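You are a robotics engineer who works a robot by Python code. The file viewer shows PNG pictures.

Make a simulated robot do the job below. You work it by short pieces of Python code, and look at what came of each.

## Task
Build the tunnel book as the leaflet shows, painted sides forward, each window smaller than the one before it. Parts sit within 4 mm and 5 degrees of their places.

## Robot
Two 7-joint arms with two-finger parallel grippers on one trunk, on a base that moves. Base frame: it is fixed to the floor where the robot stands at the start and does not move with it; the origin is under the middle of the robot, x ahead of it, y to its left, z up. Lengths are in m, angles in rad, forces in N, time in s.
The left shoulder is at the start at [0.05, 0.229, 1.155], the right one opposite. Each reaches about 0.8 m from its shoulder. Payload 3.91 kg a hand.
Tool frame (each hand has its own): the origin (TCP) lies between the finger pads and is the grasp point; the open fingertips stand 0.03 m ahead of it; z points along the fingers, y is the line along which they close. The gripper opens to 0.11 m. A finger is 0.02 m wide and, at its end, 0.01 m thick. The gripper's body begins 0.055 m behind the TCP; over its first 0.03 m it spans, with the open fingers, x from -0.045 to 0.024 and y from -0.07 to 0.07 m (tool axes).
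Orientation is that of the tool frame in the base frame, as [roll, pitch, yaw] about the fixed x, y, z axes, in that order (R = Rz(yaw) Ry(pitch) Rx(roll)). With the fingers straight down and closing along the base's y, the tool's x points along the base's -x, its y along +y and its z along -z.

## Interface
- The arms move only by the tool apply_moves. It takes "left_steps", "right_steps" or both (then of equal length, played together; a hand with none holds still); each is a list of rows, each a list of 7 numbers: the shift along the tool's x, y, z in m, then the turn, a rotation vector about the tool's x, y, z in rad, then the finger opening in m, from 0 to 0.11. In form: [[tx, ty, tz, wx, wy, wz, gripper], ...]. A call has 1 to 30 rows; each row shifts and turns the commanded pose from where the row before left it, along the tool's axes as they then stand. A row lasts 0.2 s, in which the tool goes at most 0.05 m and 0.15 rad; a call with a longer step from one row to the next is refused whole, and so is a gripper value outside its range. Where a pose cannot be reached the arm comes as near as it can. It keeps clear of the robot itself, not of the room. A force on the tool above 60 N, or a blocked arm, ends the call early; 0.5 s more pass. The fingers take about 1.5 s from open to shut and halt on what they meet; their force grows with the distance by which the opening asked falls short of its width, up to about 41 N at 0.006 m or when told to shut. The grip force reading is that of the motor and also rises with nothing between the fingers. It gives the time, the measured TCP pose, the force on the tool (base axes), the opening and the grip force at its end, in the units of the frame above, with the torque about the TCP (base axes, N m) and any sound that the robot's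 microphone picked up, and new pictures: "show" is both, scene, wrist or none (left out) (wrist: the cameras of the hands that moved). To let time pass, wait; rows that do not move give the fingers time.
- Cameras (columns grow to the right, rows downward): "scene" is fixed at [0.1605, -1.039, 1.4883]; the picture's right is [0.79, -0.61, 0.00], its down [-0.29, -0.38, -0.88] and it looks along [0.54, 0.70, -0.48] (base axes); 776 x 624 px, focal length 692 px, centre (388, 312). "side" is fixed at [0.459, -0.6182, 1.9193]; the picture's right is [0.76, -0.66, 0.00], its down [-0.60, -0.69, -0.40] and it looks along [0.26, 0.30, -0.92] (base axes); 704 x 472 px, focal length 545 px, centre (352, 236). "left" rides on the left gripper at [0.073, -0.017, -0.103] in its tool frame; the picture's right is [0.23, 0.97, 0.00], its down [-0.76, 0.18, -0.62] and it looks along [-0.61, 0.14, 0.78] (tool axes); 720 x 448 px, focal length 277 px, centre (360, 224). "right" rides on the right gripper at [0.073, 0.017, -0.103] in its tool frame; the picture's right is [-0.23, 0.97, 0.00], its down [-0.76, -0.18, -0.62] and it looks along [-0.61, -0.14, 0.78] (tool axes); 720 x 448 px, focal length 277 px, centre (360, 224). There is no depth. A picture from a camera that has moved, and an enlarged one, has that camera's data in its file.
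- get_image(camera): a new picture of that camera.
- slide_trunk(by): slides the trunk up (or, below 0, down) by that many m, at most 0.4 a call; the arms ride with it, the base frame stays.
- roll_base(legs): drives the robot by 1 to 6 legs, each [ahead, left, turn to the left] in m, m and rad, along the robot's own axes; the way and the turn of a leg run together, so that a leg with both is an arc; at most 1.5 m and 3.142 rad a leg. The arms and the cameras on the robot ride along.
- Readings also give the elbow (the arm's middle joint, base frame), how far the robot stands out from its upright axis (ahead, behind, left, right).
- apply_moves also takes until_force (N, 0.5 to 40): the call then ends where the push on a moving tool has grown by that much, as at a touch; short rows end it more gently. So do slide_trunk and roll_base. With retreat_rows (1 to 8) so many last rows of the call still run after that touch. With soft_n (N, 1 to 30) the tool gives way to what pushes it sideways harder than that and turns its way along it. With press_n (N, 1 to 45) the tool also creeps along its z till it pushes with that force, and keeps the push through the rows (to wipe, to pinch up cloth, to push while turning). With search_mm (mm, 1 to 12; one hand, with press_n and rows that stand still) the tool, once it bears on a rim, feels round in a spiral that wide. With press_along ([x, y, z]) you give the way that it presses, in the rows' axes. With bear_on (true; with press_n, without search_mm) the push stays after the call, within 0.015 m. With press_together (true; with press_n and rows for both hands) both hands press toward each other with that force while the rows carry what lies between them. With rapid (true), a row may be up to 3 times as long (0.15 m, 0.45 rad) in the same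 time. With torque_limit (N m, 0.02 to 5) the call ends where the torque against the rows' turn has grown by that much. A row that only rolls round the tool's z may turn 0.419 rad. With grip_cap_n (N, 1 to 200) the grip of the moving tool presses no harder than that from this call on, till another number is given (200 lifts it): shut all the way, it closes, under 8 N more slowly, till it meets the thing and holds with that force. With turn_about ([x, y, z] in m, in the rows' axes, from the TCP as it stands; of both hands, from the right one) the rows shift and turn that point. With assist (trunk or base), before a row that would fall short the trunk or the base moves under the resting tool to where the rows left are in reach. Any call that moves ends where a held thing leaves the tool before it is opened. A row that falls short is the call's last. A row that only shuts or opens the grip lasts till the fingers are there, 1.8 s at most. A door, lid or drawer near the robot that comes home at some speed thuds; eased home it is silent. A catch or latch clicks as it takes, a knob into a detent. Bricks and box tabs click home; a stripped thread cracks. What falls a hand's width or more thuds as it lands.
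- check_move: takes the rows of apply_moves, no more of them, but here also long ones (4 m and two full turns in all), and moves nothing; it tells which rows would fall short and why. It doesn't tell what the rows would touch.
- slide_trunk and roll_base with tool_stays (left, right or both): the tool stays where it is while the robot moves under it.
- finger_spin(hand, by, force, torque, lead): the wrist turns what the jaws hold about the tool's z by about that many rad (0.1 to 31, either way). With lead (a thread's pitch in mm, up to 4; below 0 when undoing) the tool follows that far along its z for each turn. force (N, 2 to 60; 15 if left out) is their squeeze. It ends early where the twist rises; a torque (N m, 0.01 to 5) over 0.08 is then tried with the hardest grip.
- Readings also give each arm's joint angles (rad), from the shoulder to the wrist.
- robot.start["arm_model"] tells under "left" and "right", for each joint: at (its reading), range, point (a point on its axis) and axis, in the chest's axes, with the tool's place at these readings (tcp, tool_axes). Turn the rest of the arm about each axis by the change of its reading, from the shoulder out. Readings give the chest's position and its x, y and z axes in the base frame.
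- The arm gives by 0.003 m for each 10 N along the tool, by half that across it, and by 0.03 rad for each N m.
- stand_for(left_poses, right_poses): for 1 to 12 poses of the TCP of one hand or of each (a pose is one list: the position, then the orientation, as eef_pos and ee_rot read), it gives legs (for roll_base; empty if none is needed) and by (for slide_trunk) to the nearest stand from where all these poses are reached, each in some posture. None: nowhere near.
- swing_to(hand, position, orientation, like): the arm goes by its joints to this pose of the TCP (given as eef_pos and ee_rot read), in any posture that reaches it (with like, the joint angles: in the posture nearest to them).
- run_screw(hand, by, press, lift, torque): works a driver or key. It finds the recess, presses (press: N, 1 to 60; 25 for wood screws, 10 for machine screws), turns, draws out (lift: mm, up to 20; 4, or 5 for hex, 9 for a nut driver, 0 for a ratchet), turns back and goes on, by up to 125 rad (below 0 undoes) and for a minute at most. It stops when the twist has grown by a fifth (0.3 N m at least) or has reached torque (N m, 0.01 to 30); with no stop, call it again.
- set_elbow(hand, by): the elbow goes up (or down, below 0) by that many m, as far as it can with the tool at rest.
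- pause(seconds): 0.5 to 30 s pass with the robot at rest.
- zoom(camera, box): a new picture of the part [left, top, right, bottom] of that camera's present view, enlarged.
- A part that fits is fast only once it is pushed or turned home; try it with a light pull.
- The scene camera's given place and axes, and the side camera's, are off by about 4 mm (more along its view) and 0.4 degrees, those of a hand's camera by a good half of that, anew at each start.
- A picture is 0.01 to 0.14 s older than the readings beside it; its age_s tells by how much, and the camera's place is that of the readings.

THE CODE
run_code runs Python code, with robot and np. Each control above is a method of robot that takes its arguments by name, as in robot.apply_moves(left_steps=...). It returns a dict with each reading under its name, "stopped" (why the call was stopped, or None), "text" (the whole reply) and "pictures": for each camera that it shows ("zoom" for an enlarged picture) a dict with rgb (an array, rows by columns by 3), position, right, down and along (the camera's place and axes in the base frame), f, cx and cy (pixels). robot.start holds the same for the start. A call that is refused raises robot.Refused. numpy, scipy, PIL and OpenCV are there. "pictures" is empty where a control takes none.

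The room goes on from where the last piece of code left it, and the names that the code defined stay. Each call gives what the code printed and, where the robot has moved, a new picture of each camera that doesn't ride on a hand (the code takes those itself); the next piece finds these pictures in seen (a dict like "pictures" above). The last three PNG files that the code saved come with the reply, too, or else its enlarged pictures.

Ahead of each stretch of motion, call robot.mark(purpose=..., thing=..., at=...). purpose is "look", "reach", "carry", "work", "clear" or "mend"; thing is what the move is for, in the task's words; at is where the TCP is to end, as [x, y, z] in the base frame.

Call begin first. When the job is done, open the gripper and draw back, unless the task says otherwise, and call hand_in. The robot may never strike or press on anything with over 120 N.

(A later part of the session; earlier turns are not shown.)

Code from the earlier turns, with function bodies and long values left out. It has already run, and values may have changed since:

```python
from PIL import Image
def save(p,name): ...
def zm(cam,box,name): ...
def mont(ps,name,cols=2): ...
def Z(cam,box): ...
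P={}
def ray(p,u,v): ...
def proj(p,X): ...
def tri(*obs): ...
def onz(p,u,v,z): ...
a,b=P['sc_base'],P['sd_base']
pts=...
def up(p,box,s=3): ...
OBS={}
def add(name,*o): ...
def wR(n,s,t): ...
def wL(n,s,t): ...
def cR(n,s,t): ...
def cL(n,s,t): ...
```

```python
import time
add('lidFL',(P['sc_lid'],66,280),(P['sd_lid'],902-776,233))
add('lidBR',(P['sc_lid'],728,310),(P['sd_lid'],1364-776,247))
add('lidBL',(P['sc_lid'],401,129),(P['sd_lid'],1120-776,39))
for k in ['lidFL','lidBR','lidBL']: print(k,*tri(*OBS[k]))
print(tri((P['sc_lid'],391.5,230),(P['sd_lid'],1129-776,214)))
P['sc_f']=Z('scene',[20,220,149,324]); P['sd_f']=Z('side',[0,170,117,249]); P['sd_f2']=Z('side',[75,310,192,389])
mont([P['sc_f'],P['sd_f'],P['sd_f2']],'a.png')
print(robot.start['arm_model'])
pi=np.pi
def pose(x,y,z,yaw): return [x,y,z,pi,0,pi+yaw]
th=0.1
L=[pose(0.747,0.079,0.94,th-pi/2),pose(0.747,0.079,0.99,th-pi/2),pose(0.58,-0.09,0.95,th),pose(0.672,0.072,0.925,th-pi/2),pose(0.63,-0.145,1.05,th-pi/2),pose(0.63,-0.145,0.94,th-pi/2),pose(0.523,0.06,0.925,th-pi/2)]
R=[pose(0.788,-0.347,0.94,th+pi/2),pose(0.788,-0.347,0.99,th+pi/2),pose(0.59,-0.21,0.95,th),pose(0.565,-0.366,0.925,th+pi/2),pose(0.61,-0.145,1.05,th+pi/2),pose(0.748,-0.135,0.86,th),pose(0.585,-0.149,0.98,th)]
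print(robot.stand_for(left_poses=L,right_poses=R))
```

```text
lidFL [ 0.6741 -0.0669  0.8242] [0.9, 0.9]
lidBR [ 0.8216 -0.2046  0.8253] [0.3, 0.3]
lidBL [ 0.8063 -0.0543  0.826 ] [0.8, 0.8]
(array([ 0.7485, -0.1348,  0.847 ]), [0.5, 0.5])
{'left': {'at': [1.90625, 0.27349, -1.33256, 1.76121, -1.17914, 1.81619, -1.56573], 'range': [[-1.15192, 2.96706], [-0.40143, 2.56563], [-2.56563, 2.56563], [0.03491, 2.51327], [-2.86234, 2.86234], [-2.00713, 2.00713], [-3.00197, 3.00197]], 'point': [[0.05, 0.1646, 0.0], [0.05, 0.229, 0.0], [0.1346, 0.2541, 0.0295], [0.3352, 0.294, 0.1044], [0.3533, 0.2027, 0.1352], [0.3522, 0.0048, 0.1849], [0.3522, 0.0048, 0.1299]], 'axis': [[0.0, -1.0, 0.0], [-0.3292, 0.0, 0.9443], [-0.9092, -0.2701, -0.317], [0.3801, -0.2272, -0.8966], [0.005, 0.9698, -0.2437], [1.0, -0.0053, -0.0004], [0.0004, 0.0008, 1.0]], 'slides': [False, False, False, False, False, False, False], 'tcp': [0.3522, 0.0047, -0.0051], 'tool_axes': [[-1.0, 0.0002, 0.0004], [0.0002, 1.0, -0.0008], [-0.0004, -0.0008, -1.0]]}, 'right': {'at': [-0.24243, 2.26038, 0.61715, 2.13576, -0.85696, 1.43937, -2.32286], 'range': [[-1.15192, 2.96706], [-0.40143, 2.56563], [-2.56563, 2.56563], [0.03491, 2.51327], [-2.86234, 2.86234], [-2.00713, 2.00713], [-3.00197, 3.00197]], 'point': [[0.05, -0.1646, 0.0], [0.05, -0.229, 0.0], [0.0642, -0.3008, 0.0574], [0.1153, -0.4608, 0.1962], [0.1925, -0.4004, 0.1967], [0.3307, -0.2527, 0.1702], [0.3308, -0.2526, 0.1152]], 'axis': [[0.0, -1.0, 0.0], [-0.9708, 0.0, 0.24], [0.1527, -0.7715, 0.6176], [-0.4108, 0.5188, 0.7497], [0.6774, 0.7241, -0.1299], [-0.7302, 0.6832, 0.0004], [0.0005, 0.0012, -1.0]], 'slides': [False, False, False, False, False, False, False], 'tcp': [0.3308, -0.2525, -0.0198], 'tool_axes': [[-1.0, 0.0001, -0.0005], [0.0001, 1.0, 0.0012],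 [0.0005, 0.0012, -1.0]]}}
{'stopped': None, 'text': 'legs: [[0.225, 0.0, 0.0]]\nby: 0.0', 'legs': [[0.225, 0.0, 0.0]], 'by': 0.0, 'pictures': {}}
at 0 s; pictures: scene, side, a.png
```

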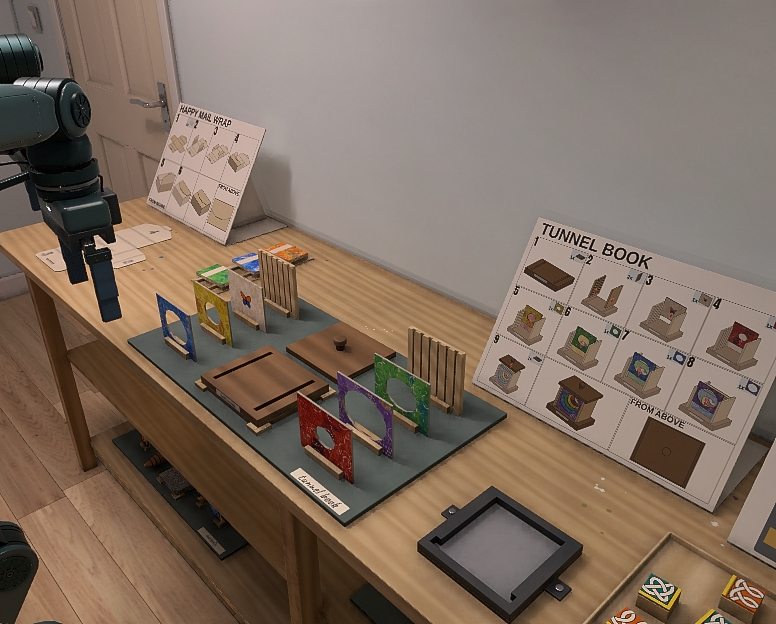

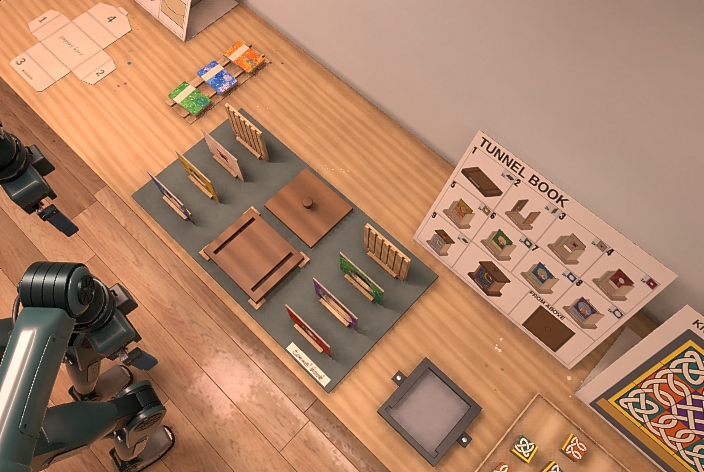

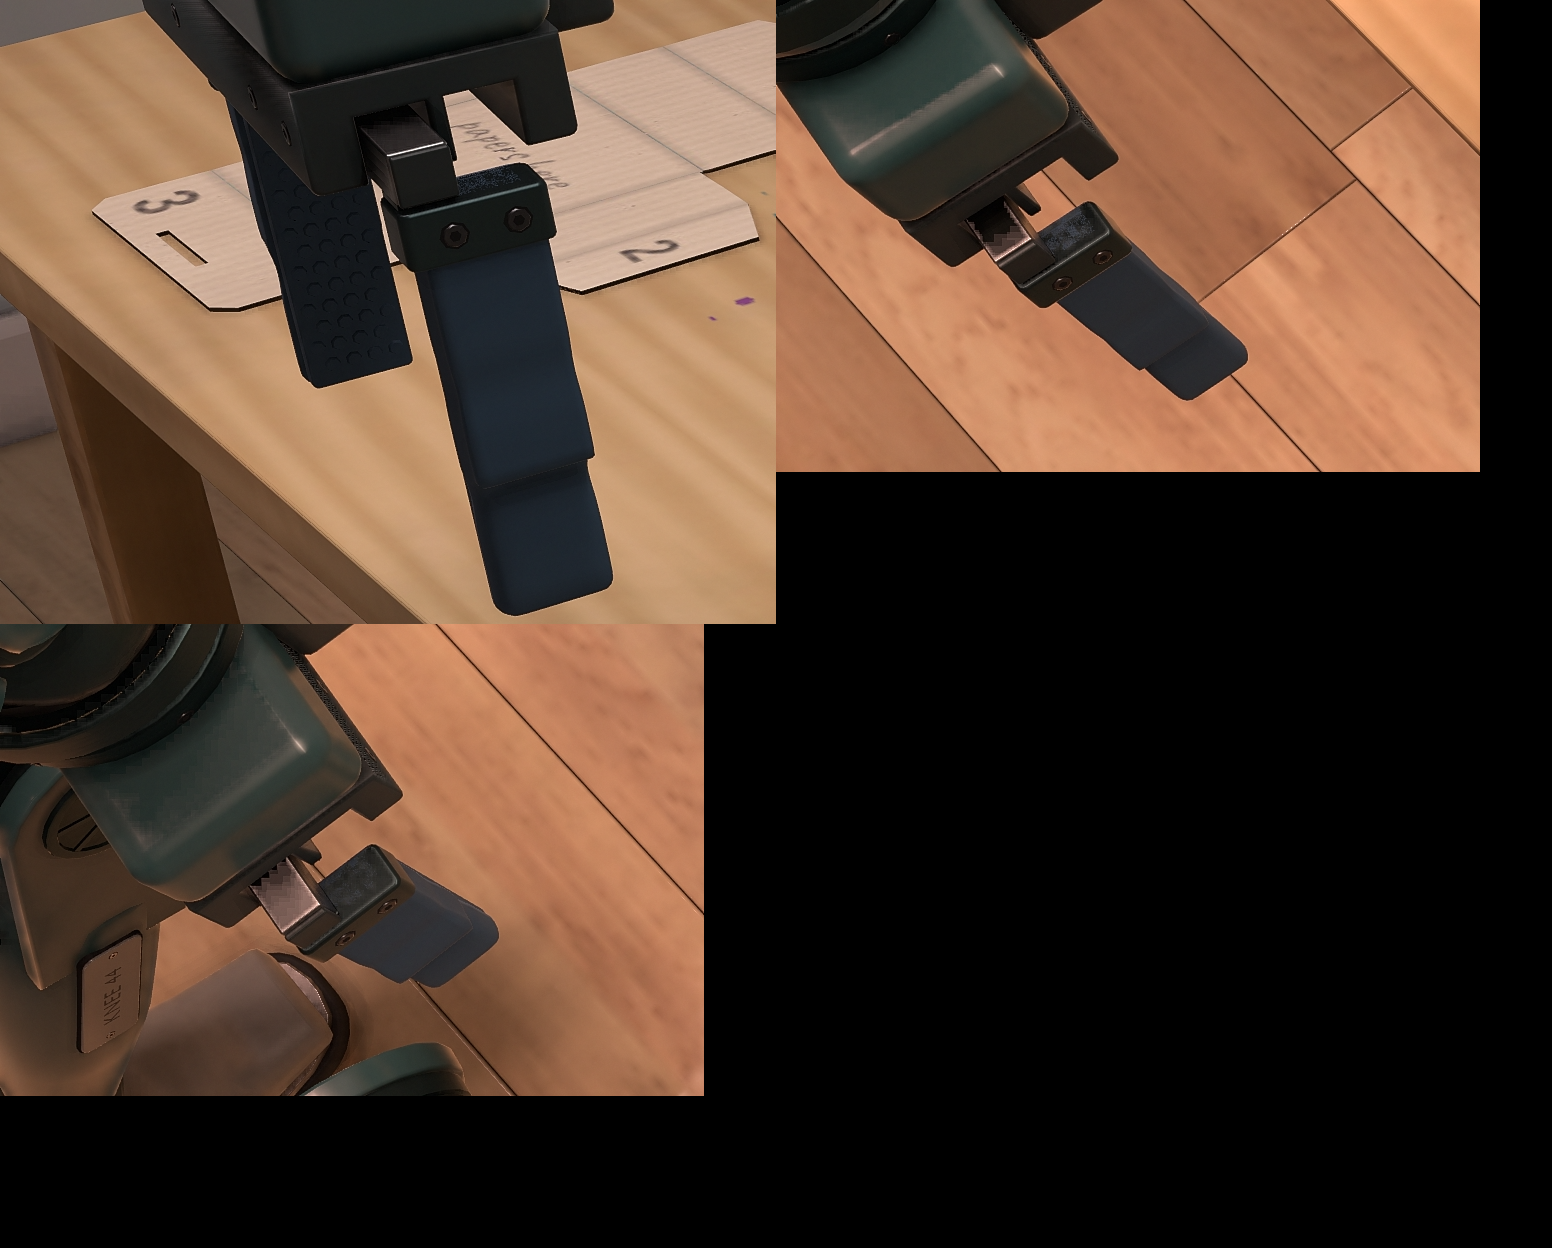

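```python
P['lh_a']=Z('left',[20,90,260,240]); P['lh_b']=Z('left',[240,130,480,280]); P['lh_f']=Z('left',[420,180,620,320])
P['rh_a']=Z('right',[250,160,450,285]); P['rh_b']=Z('right',[430,90,670,240])
mont([P['lh_a'],P['lh_b'],P['lh_f']],'a.png'); mont([P['rh_a'],P['rh_b']],'b.png')
S0=robot.start['pictures']
print(onz(S0['side'],174,432,0.03),onz(S0['side'],132,375,0.03), onz(S0['side'],160,405,0.8))
for u,v in [(0,82),(100,185),(267,465)]: print(onz(S0['side'],u,v,0.805))
```

```text
[ 0.1049 -0.1386  0.03  ] [0.0988 0.1091 0.03  ] [ 0.2563 -0.2737  0.8   ]
[0.3836 0.6633 0.805 ]
[0.422  0.2339 0.805 ]
[ 0.3499 -0.4996  0.805 ]
at 0 s; pictures: a.png, b.png
```

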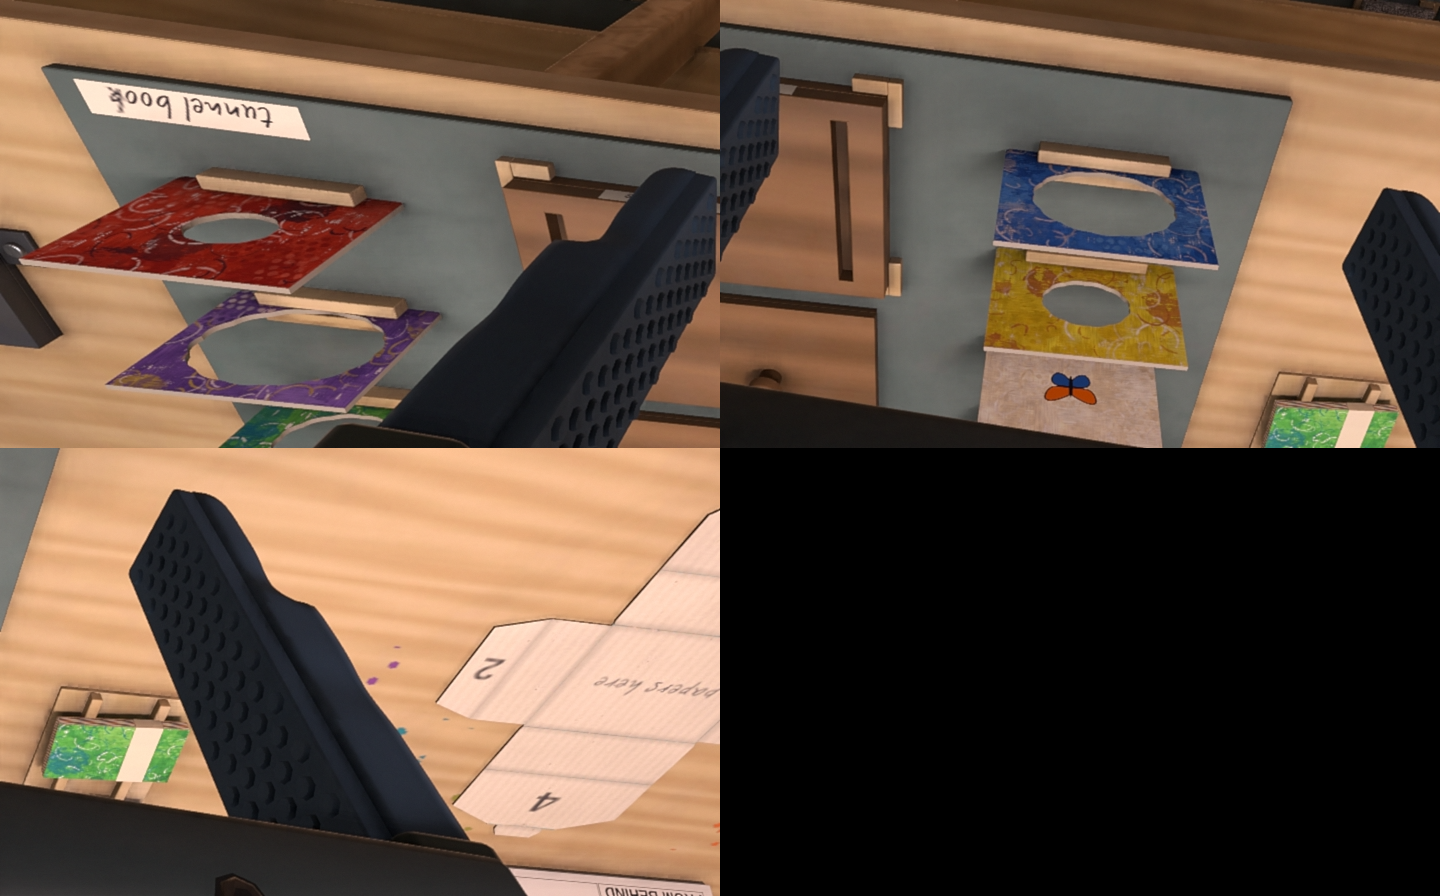

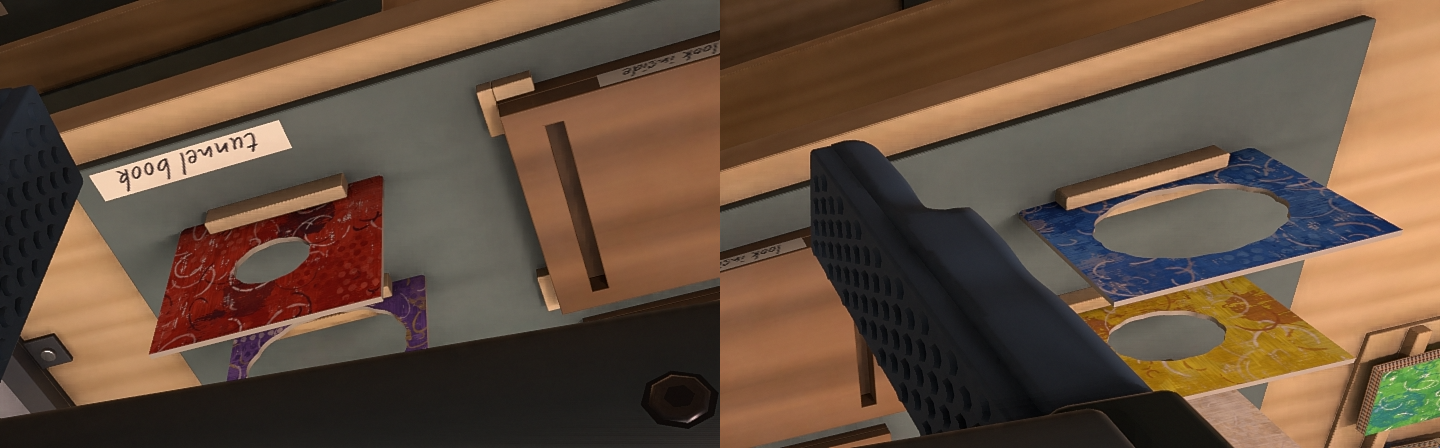

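```python
from scipy.spatial.transform import Rotation as Rot
from scipy.optimize import least_squares
import cv2
for k in P: P[k]['cam']={'sc':'scene','sd':'side','lh':'left','rh':'right'}[k[:2]]
def Rof(r): return Rot.from_euler('xyz',r).as_matrix()
# finger profile
Rl=Rof(robot.start['left_ee_rot']); tl=np.array(robot.start['left_eef_pos'])
for u,v in [(177,42),(208,47),(228,66),(272,136),(315,160),(370,245),(410,300),(465,390),(130,125)]:
    o,d=ray(P['lh_f'],u,v); o=Rl.T@(o-tl); d=Rl.T@d
    print((u,v),o+d*(0.010-o[0])/d[0])
def more(n,k,u,v): OBS.setdefault(n,[]).append((P[k],u,v))
more('red_TR','lh_a',20,262); more('red_TL','lh_a',291,289); more('pur_TR','lh_a',106,383); more('pur_TL','lh_a',347,409); more('b_FR','lh_a',501,187);more('b_sR_FR','lh_a',544,212)
more('b_FL','lh_b',883-720,107);more('b_BL','lh_b',885-720,297);more('b_sL_FR','lh_b',830-720,120);more('b_sL_FL','lh_b',847-720,122);more('b_sL_BR','lh_b',839-720,280);more('b_sL_BL','lh_b',853-720,281)
more('blu_TR','lh_b',993-720,241);more('blu_TL','lh_b',1218-720,265);more('yel_TR','lh_b',984-720,347);more('yel_TL','lh_b',1187-720,366);more('lidFL','lh_b',876-720,317)
more('red_TR','rh_a',149,353);more('red_TL','rh_a',382,298);more('b_FR','rh_a',500,116);more('b_BR','rh_a',561,314);more('b_sR_FR','rh_a',545,125);more('b_sR_FL','rh_a',563,121);more('b_sR_BR','rh_a',593,292);more('b_sR_BL','rh_a',608,288)
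more('blu_TR','rh_b',1114-720,303);more('blu_TL','rh_b',1402-720,230);more('yel_TL','rh_b',1354-720,358)
par=dict(kx=0.585,ky=-0.15,kz=0.813,kth=0.1,bx=0.14,by=0.168,bh=0.02,sl=0.116,sw=0.009,sy=0.0605,
 ww=0.115,wt=0.008,wh=0.116,ws=0.012,cw=0.118,ch=0.097,ct=0.003,lx=0.133,ly=0.151,lh=0.012,lidX=0.164,lidY=0,lidT=0)
for n,(X,Y) in dict(red=(-0.04,-0.214),pur=(0.035,-0.214),grn=(0.11,-0.214),wR=(0.185,-0.214),blu=(-0.04,0.214),yel=(0.035,0.214),but=(0.11,0.214),wL=(0.185,0.214)).items():
    par[n+'X']=X;par[n+'Y']=Y
for c in ['scene','side','left','right']:
    for i in range(6): par[c+str(i)]=0.
def Rz(a): return np.array([[np.cos(a),-np.sin(a),0],[np.sin(a),np.cos(a),0],[0,0,1]])
def K2W(q,X): return np.array(X)@Rz(q['kth']).T+[q['kx'],q['ky'],q['kz']]
def W2K(q,X): return (np.array(X)-[q['kx'],q['ky'],q['kz']])@Rz(q['kth'])
def cam(q,p):
    c=p['cam']; C=np.stack([p['right'],p['down'],p['along']],1)
    U,_,Vt=np.linalg.svd(C);C=U@Vt
    pos=p['position']+C@np.array([q[c+'0'],q[c+'1'],q[c+'2']])
    C=C@Rot.from_rotvec([q[c+'3'],q[c+'4'],q[c+'5']]).as_matrix()
    return dict(position=pos,right=C[:,0],down=C[:,1],along=C[:,2],f=p['f'],cx=p['cx'],cy=p['cy'])
def mp(q,n):
    sg={'F':-1,'B':1,'L':1,'R':-1}
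    if n.startswith('b_s'):
        return [sg[n[5]]*q['sl']/2,sg[n[3]]*q['sy']+sg[n[6]]*q['sw']/2,q['bh']]
    if n.startswith('b_'): return [sg[n[2]]*q['bx']/2,sg[n[3]]*q['by']/2,q['bh']]
    if n.startswith('lid'): return np.array([q['lidX'],q['lidY'],q['lh']])+Rz(q['lidT'])@[sg[n[3]]*q['lx']/2,sg[n[4]]*q['ly']/2,0]
    if n[0]=='w':
        w=n[:2]; z={'top':q['wh'],'bot':0,'ste':q['ws']}[n[3:6]]
        return [q[w+'X']+{'F':-1,'M':0,'B':1}[n[-2]]*q['wt']/2,q[w+'Y']+sg[n[-1]]*q['ww']/2,z]
    c=n[:3]; return [q[c+'X']-q['ct']/2,q[c+'Y']+sg[n[-1]]*q['cw']/2,q['ch'] if n[4]=='T' else 0]
def camprior(q):
    r=[]
    for c,s in [('scene',1),('side',1),('left',.55),('right',.55)]:
        r+=[q[c+'0']/(.0025*s),q[c+'1']/(.0025*s),q[c+'2']/(.004*s)]+[q[c+str(i)]/(.004*s) for i in (3,4,5)]
    return r
def solve(q0,free,fun,**kw):
    def f(x):
        q=dict(q0);q.update(zip(free,x));return fun(q)
    s=least_squares(f,[q0[k] for k in free],x_scale=1e-3,**kw)
    q=dict(q0);q.update(zip(free,map(float,s.x)))
    try: sd=np.sqrt(np.diag(np.linalg.pinv(s.jac.T@s.jac)))
    except: sd=np.zeros(len(free))
    return q,dict(zip(free,sd)),s
def fpts(q):
    r=[];cs={}
    for n,o in OBS.items():
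        X=K2W(q,mp(q,n))
        for p,u,v in o:
            if id(p) not in cs: cs[id(p)]=cam(q,p)
            r+=list((proj(cs[id(p)],X)-[u,v])/0.8)
    return np.array(r+camprior(q))
free=[k for k in par if k!='ct']
q,sd,s=solve(par,free,fpts,loss='soft_l1')
print(np.sqrt(np.mean(s.fun**2)))
print({k:(round(q[k]*1000,2),round(sd[k]*1000,2)) for k in free})
```

```text
(177, 42) [0.01   0.0521 0.0207]
(208, 47) [0.01   0.0578 0.0212]
(228, 66) [0.01   0.0595 0.0163]
(272, 136) [ 0.01    0.0598 -0.0017]
(315, 160) [ 0.01    0.0649 -0.0057]
(370, 245) [ 0.01    0.0649 -0.0224]
(410, 300) [ 0.01    0.0656 -0.0314]
(465, 390) [ 0.01    0.0651 -0.0441]
(130, 125) [ 0.01    0.0367 -0.0059]
0.9122349957350142
{'kx': (585.32, np.float64(2.05)), 'ky': (-150.62, np.float64(1.24)), 'kz': (807.42, np.float64(2.97)), 'kth': (93.71, np.float64(1.78)), 'bx': (139.79, np.float64(0.67)), 'by': (170.55, np.float64(0.76)), 'bh': (21.05, np.float64(0.29)), 'sl': (116.78, np.float64(0.53)), 'sw': (8.87, np.float64(0.2)), 'sy': (60.7, np.float64(0.26)), 'ww': (116.11, np.float64(0.51)), 'wt': (8.08, np.float64(0.23)), 'wh': (115.44, np.float64(0.56)), 'ws': (11.32, np.float64(0.33)), 'cw': (119.18, np.float64(0.53)), 'ch': (96.13, np.float64(0.47)), 'lx': (133.86, np.float64(0.67)), 'ly': (152.35, np.float64(0.72)), 'lh': (9.68, np.float64(0.47)), 'lidX': (165.54, np.float64(0.8)), 'lidY': (-0.23, np.float64(0.48)), 'lidT': (4.45, np.float64(2.16)), 'redX': (-39.77, np.float64(0.36)), 'redY': (-215.03, np.float64(0.88)), 'purX': (34.96, np.float64(0.37)), 'purY': (-215.36, np.float64(0.88)), 'grnX': (110.64, np.float64(0.59)), 'grnY': (-215.29, np.float64(0.92)), 'wRX': (185.13, np.float64(0.83)), 'wRY': (-215.77, np.float64(0.91)), 'bluX': (-40.19, np.float64(0.33)), 'bluY': (215.26, np.float64(0.91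)), 'yelX': (35.33, np.float64(0.33)), 'yelY': (215.47, np.float64(0.92)), 'butX': (110.46, np.float64(0.57)), 'butY': (215.6, np.float64(0.97)), 'wLX': (185.4, np.float64(0.83)), 'wLY': (215.36, np.float64(0.94)), 'scene0': (-0.15, np.float64(1.88)), 'scene1': (2.43, np.float64(2.27)), 'scene2': (5.29, np.float64(3.78)), 'scene3': (-3.11, np.float64(0.89)), 'scene4': (2.0, np.float64(1.61)), 'scene5': (5.36, np.float64(1.11)), 'side0': (0.86, np.float64(1.96)), 'side1': (-0.04, np.float64(1.88)), 'side2': (-3.92, np.float64(3.39)), 'side3': (-2.04, np.float64(1.54)), 'side4': (0.86, np.float64(1.65)), 'side5': (0.14, np.float64(1.64)), 'left0': (-0.06, np.float64(1.27)), 'left1': (-3.48, np.float64(2.4)), 'left2': (-0.99, np.float64(1.6)), 'left3': (0.09, np.float64(1.81)), 'left4': (1.21, np.float64(1.87)), 'left5': (0.61, np.float64(1.45)), 'right0': (0.86, np.float64(1.33)), 'right1': (3.01, np.float64(2.44)), 'right2': (-0.25, np.float64(1.57)), 'right3': (-1.93, np.float64(2.3)), 'right4': (2.23, np.float64(2.08)), 'right5': (1.01, np.float64(1.6))}
at 0 s; pictures: none, as the robot has not moved
```

```python
from scipy.ndimage import map_coordinates, gaussian_filter
CARDS=['but','red','yel','grn','blu','pur']; WALLS=['wL','wR']
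def T(R=None,t=None):
    M=np.eye(4)
    if R is not None: M[:3,:3]=R
    if t is not None: M[:3,3]=t
    return M
def ap(M,X): return np.asarray(X)@M[:3,:3].T+M[:3,3]
def Tp(q,pre):
    g=lambda s:q.get(pre+s,0.)
    return T(Rz(g('T'))@Rot.from_rotvec([g('A'),g('B'),0]).as_matrix(),[g('X'),g('Y'),g('Z')])
def Tk(q): return T(Rz(q['kth']),[q['kx'],q['ky'],q['kz']])
def rect(x0,x1,y0,y1,z): return [[(x0,y0,z),(x1,y0,z)],[(x1,y0,z),(x1,y1,z)],[(x1,y1,z),(x0,y1,z)],[(x0,y1,z),(x0,y0,z)]]
def vert(x0,x1,y0,y1,z0,z1): return [[(x,y,z0),(x,y,z1)] for x in (x0,x1) for y in (y0,y1)]
def geom(q,n):
    if n=='base':
        a,b,h=q['bx']/2,q['by']/2,q['bh']
        E=rect(-a,a,-b,b,h)+vert(-a,a,-b,b,0.011,h)
        for s in (1,-1): E+=rect(-q['sl']/2,q['sl']/2,s*q['sy']-q['sw']/2,s*q['sy']+q['sw']/2,h)
        B=[((-a,-b,0),(a,b,h))]
    elif n=='lid':
        a,b,h=q['lx']/2,q['ly']/2,q['lh']
        E=rect(-a,a,-b,b,h)+vert(-a,a,-b,b,0,h); B=[((-a,-b,0),(a,b,h)),((-.01,-.01,h),(.01,.01,h+.024))]
    elif n in CARDS:
        a,b,h=q['ct']/2,q['cw']/2,q['ch']
        E=rect(-a,a,-b,b,h)+vert(-a,a,-b,b,0,h)+rect(-a,a,-b,b,0); B=[((-a,-b,0),(a,b,h))]
    else:
        a,b,h=q['wt']/2,q['ww']/2,q['wh']; c=q['cc']; hc=h-0.004; m=q['wm']
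        E=[[(a,-b,h),(a,b,h)],[(a,-b,h),(m,-b,h)],[(a,b,h),(m,b,h)]]+rect(-a,a,-b,b,0)
        E+=[[(a,y,0),(a,y,h)] for y in (-b,b)]+[[(-a,y,0),(-a,y,hc)] for y in (-b,b)]
        B=[((m,-b,0),(a,b,h)),((-a,-b,0),(m,b,q['ws']))]
        ys=[-b]+[(k-2.5)*q['gp']+s*q['gw']/2 for k in range(6) for s in (-1,1)]+[b]
        for y in ys[1:-1]: E.append([(-a,y,q['ws']),(-a,y,hc)])
        for k in range(7):
            y0,y1=ys[2*k],ys[2*k+1]
            E.append([(-a,y0+c,h),(-a,y1-c,h)]); E.append([(-a,y0+c,h),(m,y0+c,h)]); E.append([(-a,y1-c,h),(m,y1-c,h)])
            B.append(((-a,y0,q['ws']),(m,y1,hc))); B.append(((-a,y0+c,hc),(m,y1-c,h)))
    return np.array(E,float),np.array(B,float)
def Tpart(q,v,n):
    if n=='base': return Tk(q)
    kind,pre=v['state'][n]
    if kind=='kit': return Tk(q)@Tp(q,pre)
    return v['tool'][kind]@T(np.diag([1,-1,-1.]))@Tp(q,pre)
def occl(q,v):
    O=[]
    for n in ['base']+list(v['state']):
        O.append((Tpart(q,v,n),geom(q,n)[1]))
    RB=[((X-s*0-w,Y-0.04,0),(X+w,Y+0.04,0.0135)) for X,w,s in [(-.04,.0105,0),(.035,.0105,0),(.11,.0105,0),(.185,.0135,0)] for Y in (.215,-.215)]
    O.append((Tk(q),np.array(RB)))
    for h in ('left','right'):
        g=v['grip'][h]/2
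        O.append((v['tool'][h],np.array([((-.013,g+.0005,-.06),(.013,g+.017,.003)),((-.013,-g-.017,-.06),(.013,-g-.0005,.003)),((-.013,g+.0005,0),(.013,g+.011,.031)),((-.013,-g-.011,0),(.013,-g-.0005,.031)),((-.047,-.075,-.2),(.027,.075,-.047))])))
    return O
def visible(o,X,O):
    vis=np.ones(len(X),bool)
    for M,B in O:
        Mi=np.linalg.inv(M); oo=ap(Mi,o); d=ap(Mi,X)-oo; d[np.abs(d)<1e-12]=1e-12
        e=2e-5
        t0=(B[None,:,0]+e-oo)/d[:,None]; t1=(B[None,:,1]-e-oo)/d[:,None]
        tn=np.minimum(t0,t1).max(2); tf=np.maximum(t0,t1).min(2)
        vis&=~((tn<tf)&(tn<1-1e-4)&(tf>0)).any(1)
    return vis
STATE={n:('kit',n) for n in CARDS+WALLS+['lid']}
LAST=robot.start
def mkview(p,c,r=None):
    r=r or LAST
    v=dict(p); v['cam']=c; v['state']=dict(STATE)
    v['tool']={h:T(Rof(r[h+'_ee_rot']),r[h+'_eef_pos']) for h in ('left','right')}
    v['grip']={h:r[h+'_grip_width'] for h in ('left','right')}
    return v
def vcam(q,v):
    c=cam(q,v); k=v.get('id')
    if k and (k+'X') in q:
        D=Rot.from_rotvec([q[k+'A'],q[k+'B'],q[k+'T']]).as_matrix()
        c['position']=c['position']+[q[k+'X'],q[k+'Y'],q[k+'Z']]
        for s in ('right','down','along'): c[s]=D@c[s]
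    return c
def samples(q,v,parts=None,step=8):
    c=vcam(q,v); O=occl(q,v); H,W=v['rgb'].shape[:2]; out=[]
    for n in parts or ['base']+list(v['state']):
        E=ap(Tpart(q,v,n),geom(q,n)[0])
        ok=((E-c['position'])@c['along']>0.03).all(1)
        U=proj(c,E); L=np.linalg.norm(U[:,1]-U[:,0],axis=1)
        I=[];TT=[]
        for i in np.where(ok&(L>6))[0]:
            m=int(min(max(1,(L[i]-6)//step),300)); I+=[i]*m; TT+=list((3+(np.arange(m)+.5)/m*(L[i]-6))/L[i])
        if not I: continue
        I=np.array(I);TT=np.array(TT); X=E[I,0]+(E[I,1]-E[I,0])*TT[:,None]; u=proj(c,X)
        k=(u[:,0]>6)&(u[:,0]<W-6)&(u[:,1]>6)&(u[:,1]<H-6)
        if not k.any(): continue
        I,TT,X,u=I[k],TT[k],X[k],u[k]; k=visible(c['position'],X,O)
        if not k.any(): continue
        I,TT,u=I[k],TT[k],u[k]; t=(U[I,1]-U[I,0])/L[I,None]
        out.append((n,I,TT,u,t))
    return out
def measure(q,v,win,parts=None,thr=5):
    if 'sm' not in v: v['sm']=gaussian_filter(v['rgb'].astype(np.float32),(0.6,0.6,0))
    res=[]
    for n,I,TT,u,t in samples(q,v,parts):
        nr=np.stack([-t[:,1],t[:,0]],1); s=np.arange(-win-1,win+1.01,0.25); a=np.arange(-2,2.1,1.)
        G=u[:,None,None]+nr[:,None,None]*s[None,:,None,None]+t[:,None,None]*a[None,None,:,None]-0.5
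        pr=np.stack([map_coordinates(v['sm'][...,k],[G[...,1],G[...,0]],order=1,mode='nearest').mean(2) for k in range(3)],-1)
        g=np.linalg.norm(pr[:,4:]-pr[:,:-4],axis=2); sm=s[2:-2]
        pk=(g[:,1:-1]>=g[:,2:])&(g[:,1:-1]>g[:,:-2]); sc=np.where(pk,g[:,1:-1]*np.exp(-0.5*(sm[1:-1]/(win*0.7))**2),0)
        j=sc.argmax(1)+1; r=np.arange(len(j)); g0,g1,g2=g[r,j-1],g[r,j],g[r,j+1]
        off=sm[j]+0.25*0.5*(g0-g2)/np.minimum(g0-2*g1+g2,-1e-6)
        k=(sc.max(1)>0)&(g1>thr)
        if k.any(): res.append((n,I[k],TT[k],u[k]+nr[k]*off[k,None],nr[k],np.minimum(g1[k]/20,1)))
    return res
def eres(q,views,meas,sig=0.6):
    r=[];G={}
    for v,ms in zip(views,meas):
        c=vcam(q,v)
        for n,I,TT,m,nr,w in ms:
            key='c' if n in CARDS else 'w' if n in WALLS else n
            if key not in G: G[key]=geom(q,n)[0]
            E=G[key]; X=ap(Tpart(q,v,n),E[I,0]+(E[I,1]-E[I,0])*TT[:,None])
            r.append(((proj(c,X)-m)*nr).sum(1)*w/sig)
    return np.concatenate(r) if r else np.zeros(0)
def efit(q,views,free,prior=lambda q:[],wins=(4,2.5,1.5),parts=None,verbose=True,pw=3.):
    for win in wins:
        meas=[measure(q,v,win,parts) for v in views]
        def fun(qq):
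            e=eres(qq,views,meas); e=np.sign(e)*np.sqrt(np.log1p(e**2))
            return np.concatenate([e/pw,np.array(prior(qq),float)])
        q,sd,s=solve(q,free,fun,max_nfev=8)
    e=eres(q,views,meas,1.)
    if verbose: print('n',len(e),'med px',round(float(np.median(np.abs(e))),3),{k:'%.2f~%.2f'%(q[k]*1000,sd[k]*1000) for k in free})
    return q
def overlay(q,v,parts=None,s=2,box=None):
    im=cv2.resize(v['rgb'],None,fx=s,fy=s,interpolation=cv2.INTER_CUBIC)
    for n,I,TT,u,t in samples(q,v,parts,step=5):
        for x,y in u: cv2.circle(im,(int(round((x*s-.5)*16)),int(round((y*s-.5)*16))),16,(0,255,255) if n=='base' else (0,255,0),-1,cv2.LINE_AA,4)
    return im if box is None else im[box[1]*s:box[3]*s,box[0]*s:box[2]*s]
V0=[mkview(P[k],P[k]['cam']) for k in P if k not in('lh','rh','sc_f','sd_f','sd_f2','lh_f')]
# groove pitch guess
c=cam(q,P['sc_wR'])
for u,v in [(95,300),(113,300),(188,400),(207,400),(283,500),(301,500),(378,600),(397,600),(477,700),(495,700),(577,800),(596,800)]:
    o,d=ray(c,180+u/2,30+v/2); o=W2K(q,o); d=d@Rz(q['kth']); print(round(float((o+d*(q['wRX']-.004-o[0])/d[0])[1]-q['wRY'])*1000,1),end=' ')
```

```text
46.9 43.5 29.0 25.5 11.0 7.8 -6.7 -10.1 -24.9 -28.0 -43.0 -46.2
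at 0 s; pictures: none, as the robot has not moved
```

```python
q.update(gp=0.018,gw=0.0036,cc=0.002,wm=0.)
for n in CARDS+WALLS:
    for s_ in 'ZABT': q[n+s_]=0.
CAMP=[c+str(i) for c in ['scene','side','left','right'] for i in range(6)]
DIM=['bx','by','bh','sl','sw','sy','ww','wt','wh','cw','ch','ct','lx','ly','lh','gp','gw','cc']
free=['kx','ky','kz','kth']+DIM+['lidX','lidY','lidT']+[n+s_ for n in CARDS+WALLS for s_ in 'XYB']+CAMP
t0=time.time()
q1=efit(q,V0,free,camprior,wins=(3,2,1.5)); print(time.time()-t0)
mont([overlay(q1,V0[0],s=1),overlay(q1,V0[2],s=1),overlay(q1,V0[6],s=1),overlay(q1,V0[7],s=1)],'a.png')
```

```text
n 7815 med px 0.135 {'kx': '584.34~1.42', 'ky': '-150.61~1.08', 'kz': '806.99~1.92', 'kth': '93.58~1.38', 'bx': '140.05~0.43', 'by': '170.32~0.50', 'bh': '21.69~0.23', 'sl': '116.65~0.56', 'sw': '9.33~0.09', 'sy': '60.65~0.18', 'ww': '116.06~0.35', 'wt': '8.84~0.07', 'wh': '115.66~0.41', 'cw': '119.37~0.35', 'ch': '96.83~0.35', 'ct': '3.09~0.04', 'lx': '134.24~0.41', 'ly': '152.27~0.45', 'lh': '10.63~0.25', 'gp': '18.05~0.05', 'gw': '3.64~0.05', 'cc': '1.90~0.10', 'lidX': '165.42~0.51', 'lidY': '-0.01~0.19', 'lidT': '0.05~1.03', 'butX': '110.32~0.39', 'butY': '215.34~0.66', 'butB': '-1.11~1.81', 'redX': '-39.97~0.22', 'redY': '-215.56~0.63', 'redB': '-0.10~1.99', 'yelX': '35.14~0.24', 'yelY': '215.39~0.66', 'yelB': '0.30~2.02', 'grnX': '110.34~0.41', 'grnY': '-215.56~0.62', 'grnB': '0.37~2.31', 'bluX': '-40.02~0.22', 'bluY': '215.42~0.66', 'bluB': '-0.09~2.03', 'purX': '35.19~0.27', 'purY': '-215.55~0.63', 'purB': '0.11~2.33', 'wLX': '185.53~0.57', 'wLY': '215.71~0.65', 'wLB': '-0.09~1.08', 'wRX': '185.44~0.59', 'wRY': '-215.46~0.62', 'wRB': '0.23~1.35', 'scene0': '0.59~1.62', 'scene1': '2.73~1.27', 'scene2': '6.26~2.42', 'scene3': '-3.21~0.49',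 'scene4': '0.76~1.23', 'scene5': '6.32~0.81', 'side0': '1.93~1.57', 'side1': '0.29~1.47', 'side2': '-3.02~2.26', 'side3': '-2.00~1.08', 'side4': '-0.56~1.10', 'side5': '-0.02~1.29', 'left0': '0.27~1.15', 'left1': '-2.21~1.02', 'left2': '-1.51~1.37', 'left3': '4.34~1.44', 'left4': '0.96~1.50', 'left5': '0.34~1.12', 'right0': '0.98~1.05', 'right1': '2.11~1.05', 'right2': '-1.25~1.39', 'right3': '-2.02~1.73', 'right4': '1.16~1.69', 'right5': '2.29~1.28'}
25.733520984649658
at 0 s; pictures: a.png
```

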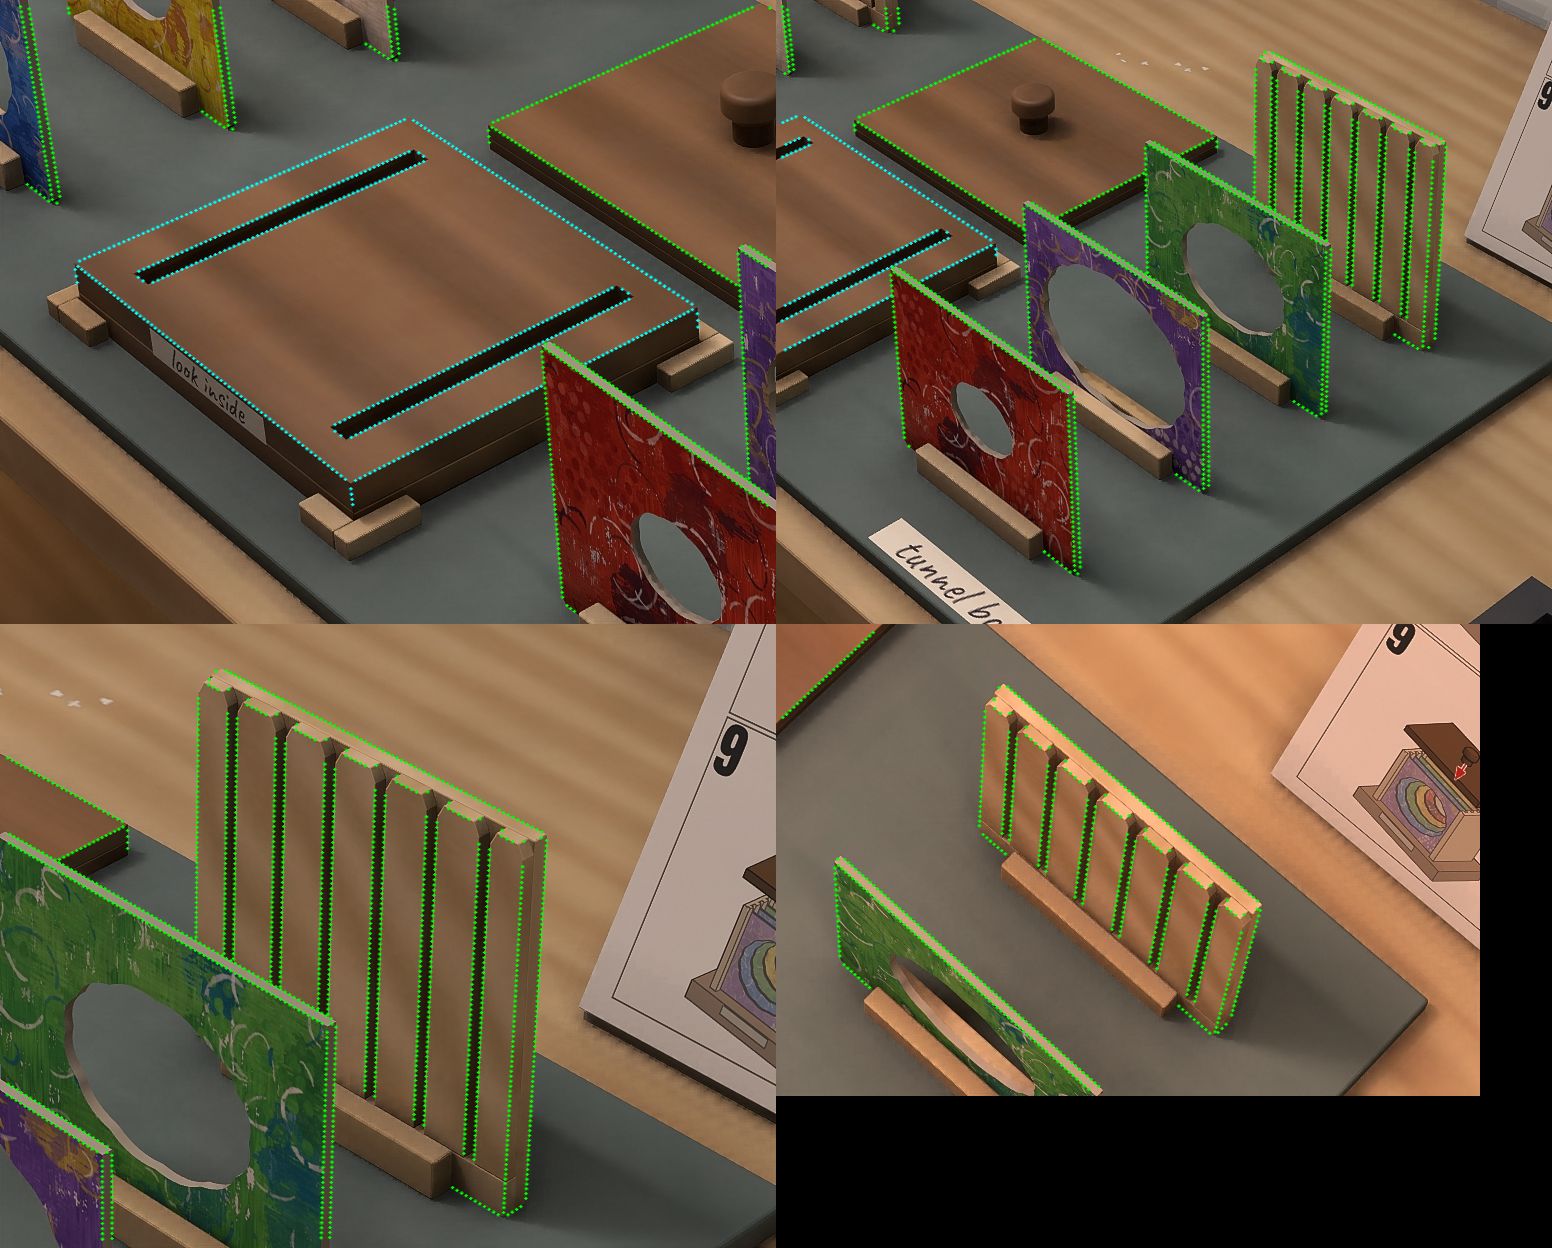

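```python
for n,X in dict(red=-.04,pur=.035,grn=.11,wR=.185).items(): q1[n+'X']=X;q1[n+'Y']=-.215;q1[n+'B']=0.
for n,X in dict(blu=-.04,yel=.035,but=.11,wL=.185).items(): q1[n+'X']=X;q1[n+'Y']=.215;q1[n+'B']=0.
q1.update(lidX=.165,lidY=0.,lidT=0.,gp=.018)
q=efit(q1,V0,['kx','ky','kz','kth']+[d for d in DIM if d!='gp']+CAMP,camprior,wins=(2,1.5))
def cur(h,r=None):
    r=r or LAST; return T(Rof(r[h+'_ee_rot']),r[h+'_eef_pos'])
def TOOL(X,Y,Zk,az):
    # tool pose over kit point, fingers down, tool x (camera side) at azimuth az in the kit frame
    return Tk(q)@T(Rz(az)@np.diag([1,-1,-1.]),[X,Y,Zk])
def path(M0,g0,wps,vmax=0.04,wmax=0.13,rnd=0.03,nmin=2,N=None):
    # wps: list of (pose, opening); corners rounded, eased in and out
    Ms=[M0]+[w[0] for w in wps]; gs=[g0]+[w[1] for w in wps]
    S=[0.];Pn=[M0[:3,3]];Rv=[np.zeros(3)];Gs=[g0]
    for i in range(1,len(Ms)):
        rv=Rot.from_matrix(Ms[i][:3,:3]@M0[:3,:3].T).as_rotvec()
        if np.linalg.norm(rv)>1e-6:
            alt=rv*(1-2*np.pi/np.linalg.norm(rv))
            if np.linalg.norm(alt-Rv[-1])<np.linalg.norm(rv-Rv[-1]): rv=alt
        d=max(np.linalg.norm(Ms[i][:3,3]-Pn[-1]),np.linalg.norm(rv-Rv[-1])*vmax/wmax,1e-6)
        S.append(S[-1]+d);Pn.append(Ms[i][:3,3]);Rv.append(rv);Gs.append(gs[i])
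    D=np.c_[np.array(Pn),np.array(Rv),Gs]; L=S[-1]
    n=N or max(nmin,int(np.ceil(L/vmax))+2)
    w=np.minimum(1,np.minimum(np.arange(n)+.8,np.arange(n)[::-1]+.6)/2.3); s=np.cumsum(w)/w.sum()*L
    out=[]
    for x in s:
        h=min(rnd,x,L-x); xs=x+np.linspace(-h,h,21)
        d=np.array([np.interp(xs,S,D[:,k]).mean() for k in range(7)])
        out.append((T(Rot.from_rotvec(d[3:6]).as_matrix()@M0[:3,:3],d[:3]),float(np.clip(d[6],0,.11))))
    return out
def rows(M0,seq):
    R=[]
    for M,g in seq:
        D=np.linalg.inv(M0)@M; R.append([float(x) for x in list(D[:3,3])+list(Rot.from_matrix(D[:3,:3]).as_rotvec())+[g]]); M0=M
    return R
def show(r):
    print('t',r['time_s'],'stopped',r['stopped'])
    for h in ('left','right'):
        M=np.linalg.inv(Tk(q))@cur(h,r); Rr=M[:3,:3]@np.diag([1,-1,-1.])
        print(' ',h,'kit mm',np.round(M[:3,3]*1000,2),'rpy',np.round(Rot.from_matrix(Rr).as_euler('xyz'),4),'F',r[h+'_force'],'M',r[h+'_moment'],'grip',r[h+'_grip_width'],r[h+'_grip_force'],'q',np.round(r[h+'_joint angles'],2))
    print('  ',[l for l in r['text'].split('\n') if not l.startswith(('left_','right_','time_s','chest axes','stands'))])
robot.mark(purpose='reach',thing='left side wall',at=[float(x) for x in K2W(q,[.185,.215,.18])])
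LAST=robot.roll_base(legs=[[0.225,-0.04,0.0]]); show(LAST); print(LAST['text'])
```

```text
n 7820 med px 0.135 {'kx': '583.83~1.12', 'ky': '-150.87~1.03', 'kz': '807.80~1.21', 'kth': '93.79~1.30', 'bx': '139.73~0.14', 'by': '169.92~0.14', 'bh': '21.82~0.17', 'sl': '116.31~0.43', 'sw': '9.31~0.09', 'sy': '60.51~0.05', 'ww': '115.73~0.10', 'wt': '8.88~0.05', 'wh': '115.58~0.17', 'cw': '119.15~0.08', 'ch': '96.81~0.17', 'ct': '3.05~0.04', 'lx': '133.96~0.10', 'ly': '151.95~0.12', 'lh': '10.73~0.17', 'gw': '3.63~0.05', 'cc': '1.89~0.11', 'scene0': '-0.35~1.36', 'scene1': '2.08~1.10', 'scene2': '7.62~1.24', 'scene3': '-3.50~0.29', 'scene4': '0.91~1.14', 'scene5': '6.33~0.67', 'side0': '1.14~1.17', 'side1': '0.18~1.21', 'side2': '-1.59~1.30', 'side3': '-2.30~0.66', 'side4': '-0.52~0.77', 'side5': '-0.05~1.21', 'left0': '-0.21~1.01', 'left1': '-2.31~1.01', 'left2': '-1.51~1.36', 'left3': '4.17~1.37', 'left4': '0.85~1.45', 'left5': '0.21~1.08', 'right0': '0.94~1.05', 'right1': '2.31~1.03', 'right2': '-1.22~1.37', 'right3': '-2.04~1.68', 'right4': '1.24~1.66', 'right5': '2.04~1.28'}
t 1.6 stopped None
  left kit mm [  9.74 117.77 341.2 ] rpy [ 0.0016 -0.004   3.0544] F [-0.4, 0.7, -0.7] M [0.0, 0.04, -0.03] grip 0.1096 0.1 q [ 1.91  0.27 -1.33  1.76 -1.18  1.82 -1.57]
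  right kit mm [ -34.09 -136.74  327.4 ] rpy [-0.0016 -0.005   3.0554] F [0.6, -0.1, 0.3] M [0.01, 0.05, -0.01] grip 0.1097 0.0 q [-0.24  2.26  0.62  2.13 -0.86  1.44 -2.32]
   ['trunk travel left (down, up): [-0.375, 0.128]', 'robot x, y, heading: [0.2255, -0.044, 0.011]', 'chest position: [0.2299, -0.0399, 1.1551]']
time_s: 1.6
left_eef_pos: [0.5825, -0.0327, 1.149]
left_ee_rot: [-3.14, -0.004, -3.135]
left_force: [-0.4, 0.7, -0.7]
left_moment: [0.0, 0.04, -0.03]
left_grip_width: 0.1096
left_grip_force: 0.1
left_joint angles: [1.906, 0.274, -1.333, 1.759, -1.178, 1.817, -1.566]
left_elbow: [0.5589, 0.256, 1.2578]
right_eef_pos: [0.5627, -0.2902, 1.1352]
right_ee_rot: [3.14, -0.005, -3.134]
right_force: [0.6, -0.1, 0.3]
right_moment: [0.01, 0.05, -0.01]
right_grip_width: 0.1097
right_grip_force: 0.0
right_joint angles: [-0.243, 2.26, 0.618, 2.135, -0.857, 1.44, -2.323]
right_elbow: [0.346, -0.5004, 1.3511]
trunk travel left (down, up): [-0.375, 0.128]
robot x, y, heading: [0.2255, -0.044, 0.011]
stands out: [0.41, 0.295, 0.35, 0.535]
chest position: [0.2299, -0.0399, 1.1551]
chest axes: [[1.0, 0.0064, -0.0023], [-0.0064, 1.0, 0.0003], [0.0023, -0.0002, 1.0]]
at 2 s; pictures: scene, side
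```

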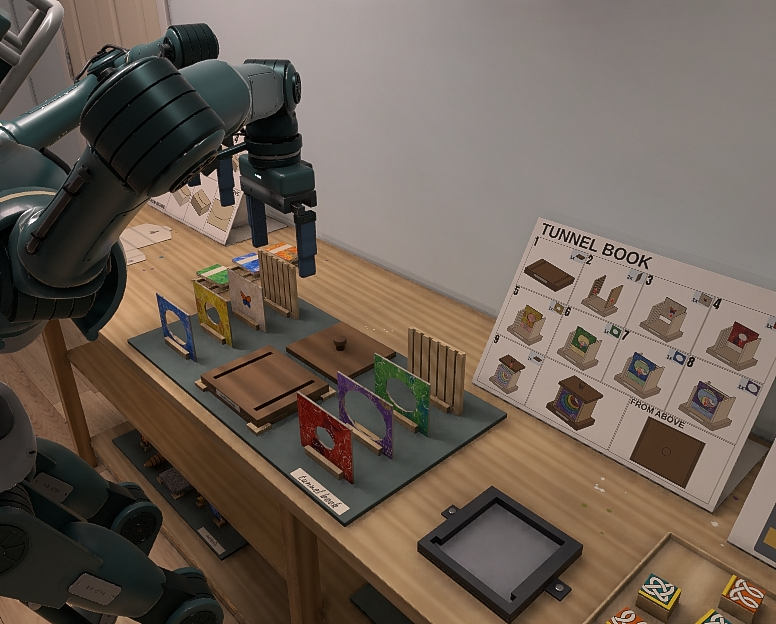

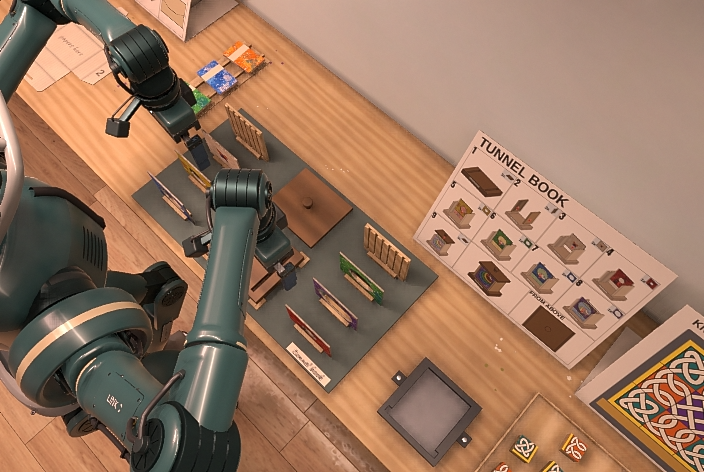

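```python
NV=[0]
def shot(c,box=None,tag=None):
    r=robot.get_image(camera=c) if box is None else robot.zoom(camera=c,box=[int(round(b)) for b in box])
    v=mkview(r['pictures'][c if box is None else 'zoom'],c)
    if c in('left','right'): v['id']='v%s%d_'%(c[0],int(round(LAST['time_s']*10)))
    return v
a=shot('left');b=shot('right')
k1=shot('scene',[60,440,289,624]);k2=shot('side',[90,240,240,340])
mont([overlay(q,a,s=1),overlay(q,b,s=1),k1,k2],'a.png')
print(tri((seen['scene'],135,528),(seen['side'],165,292)))
```

```text
(array([0.3748, 0.0933, 0.4255]), [5.3, 5.3])
at 2 s; pictures: a.png
```

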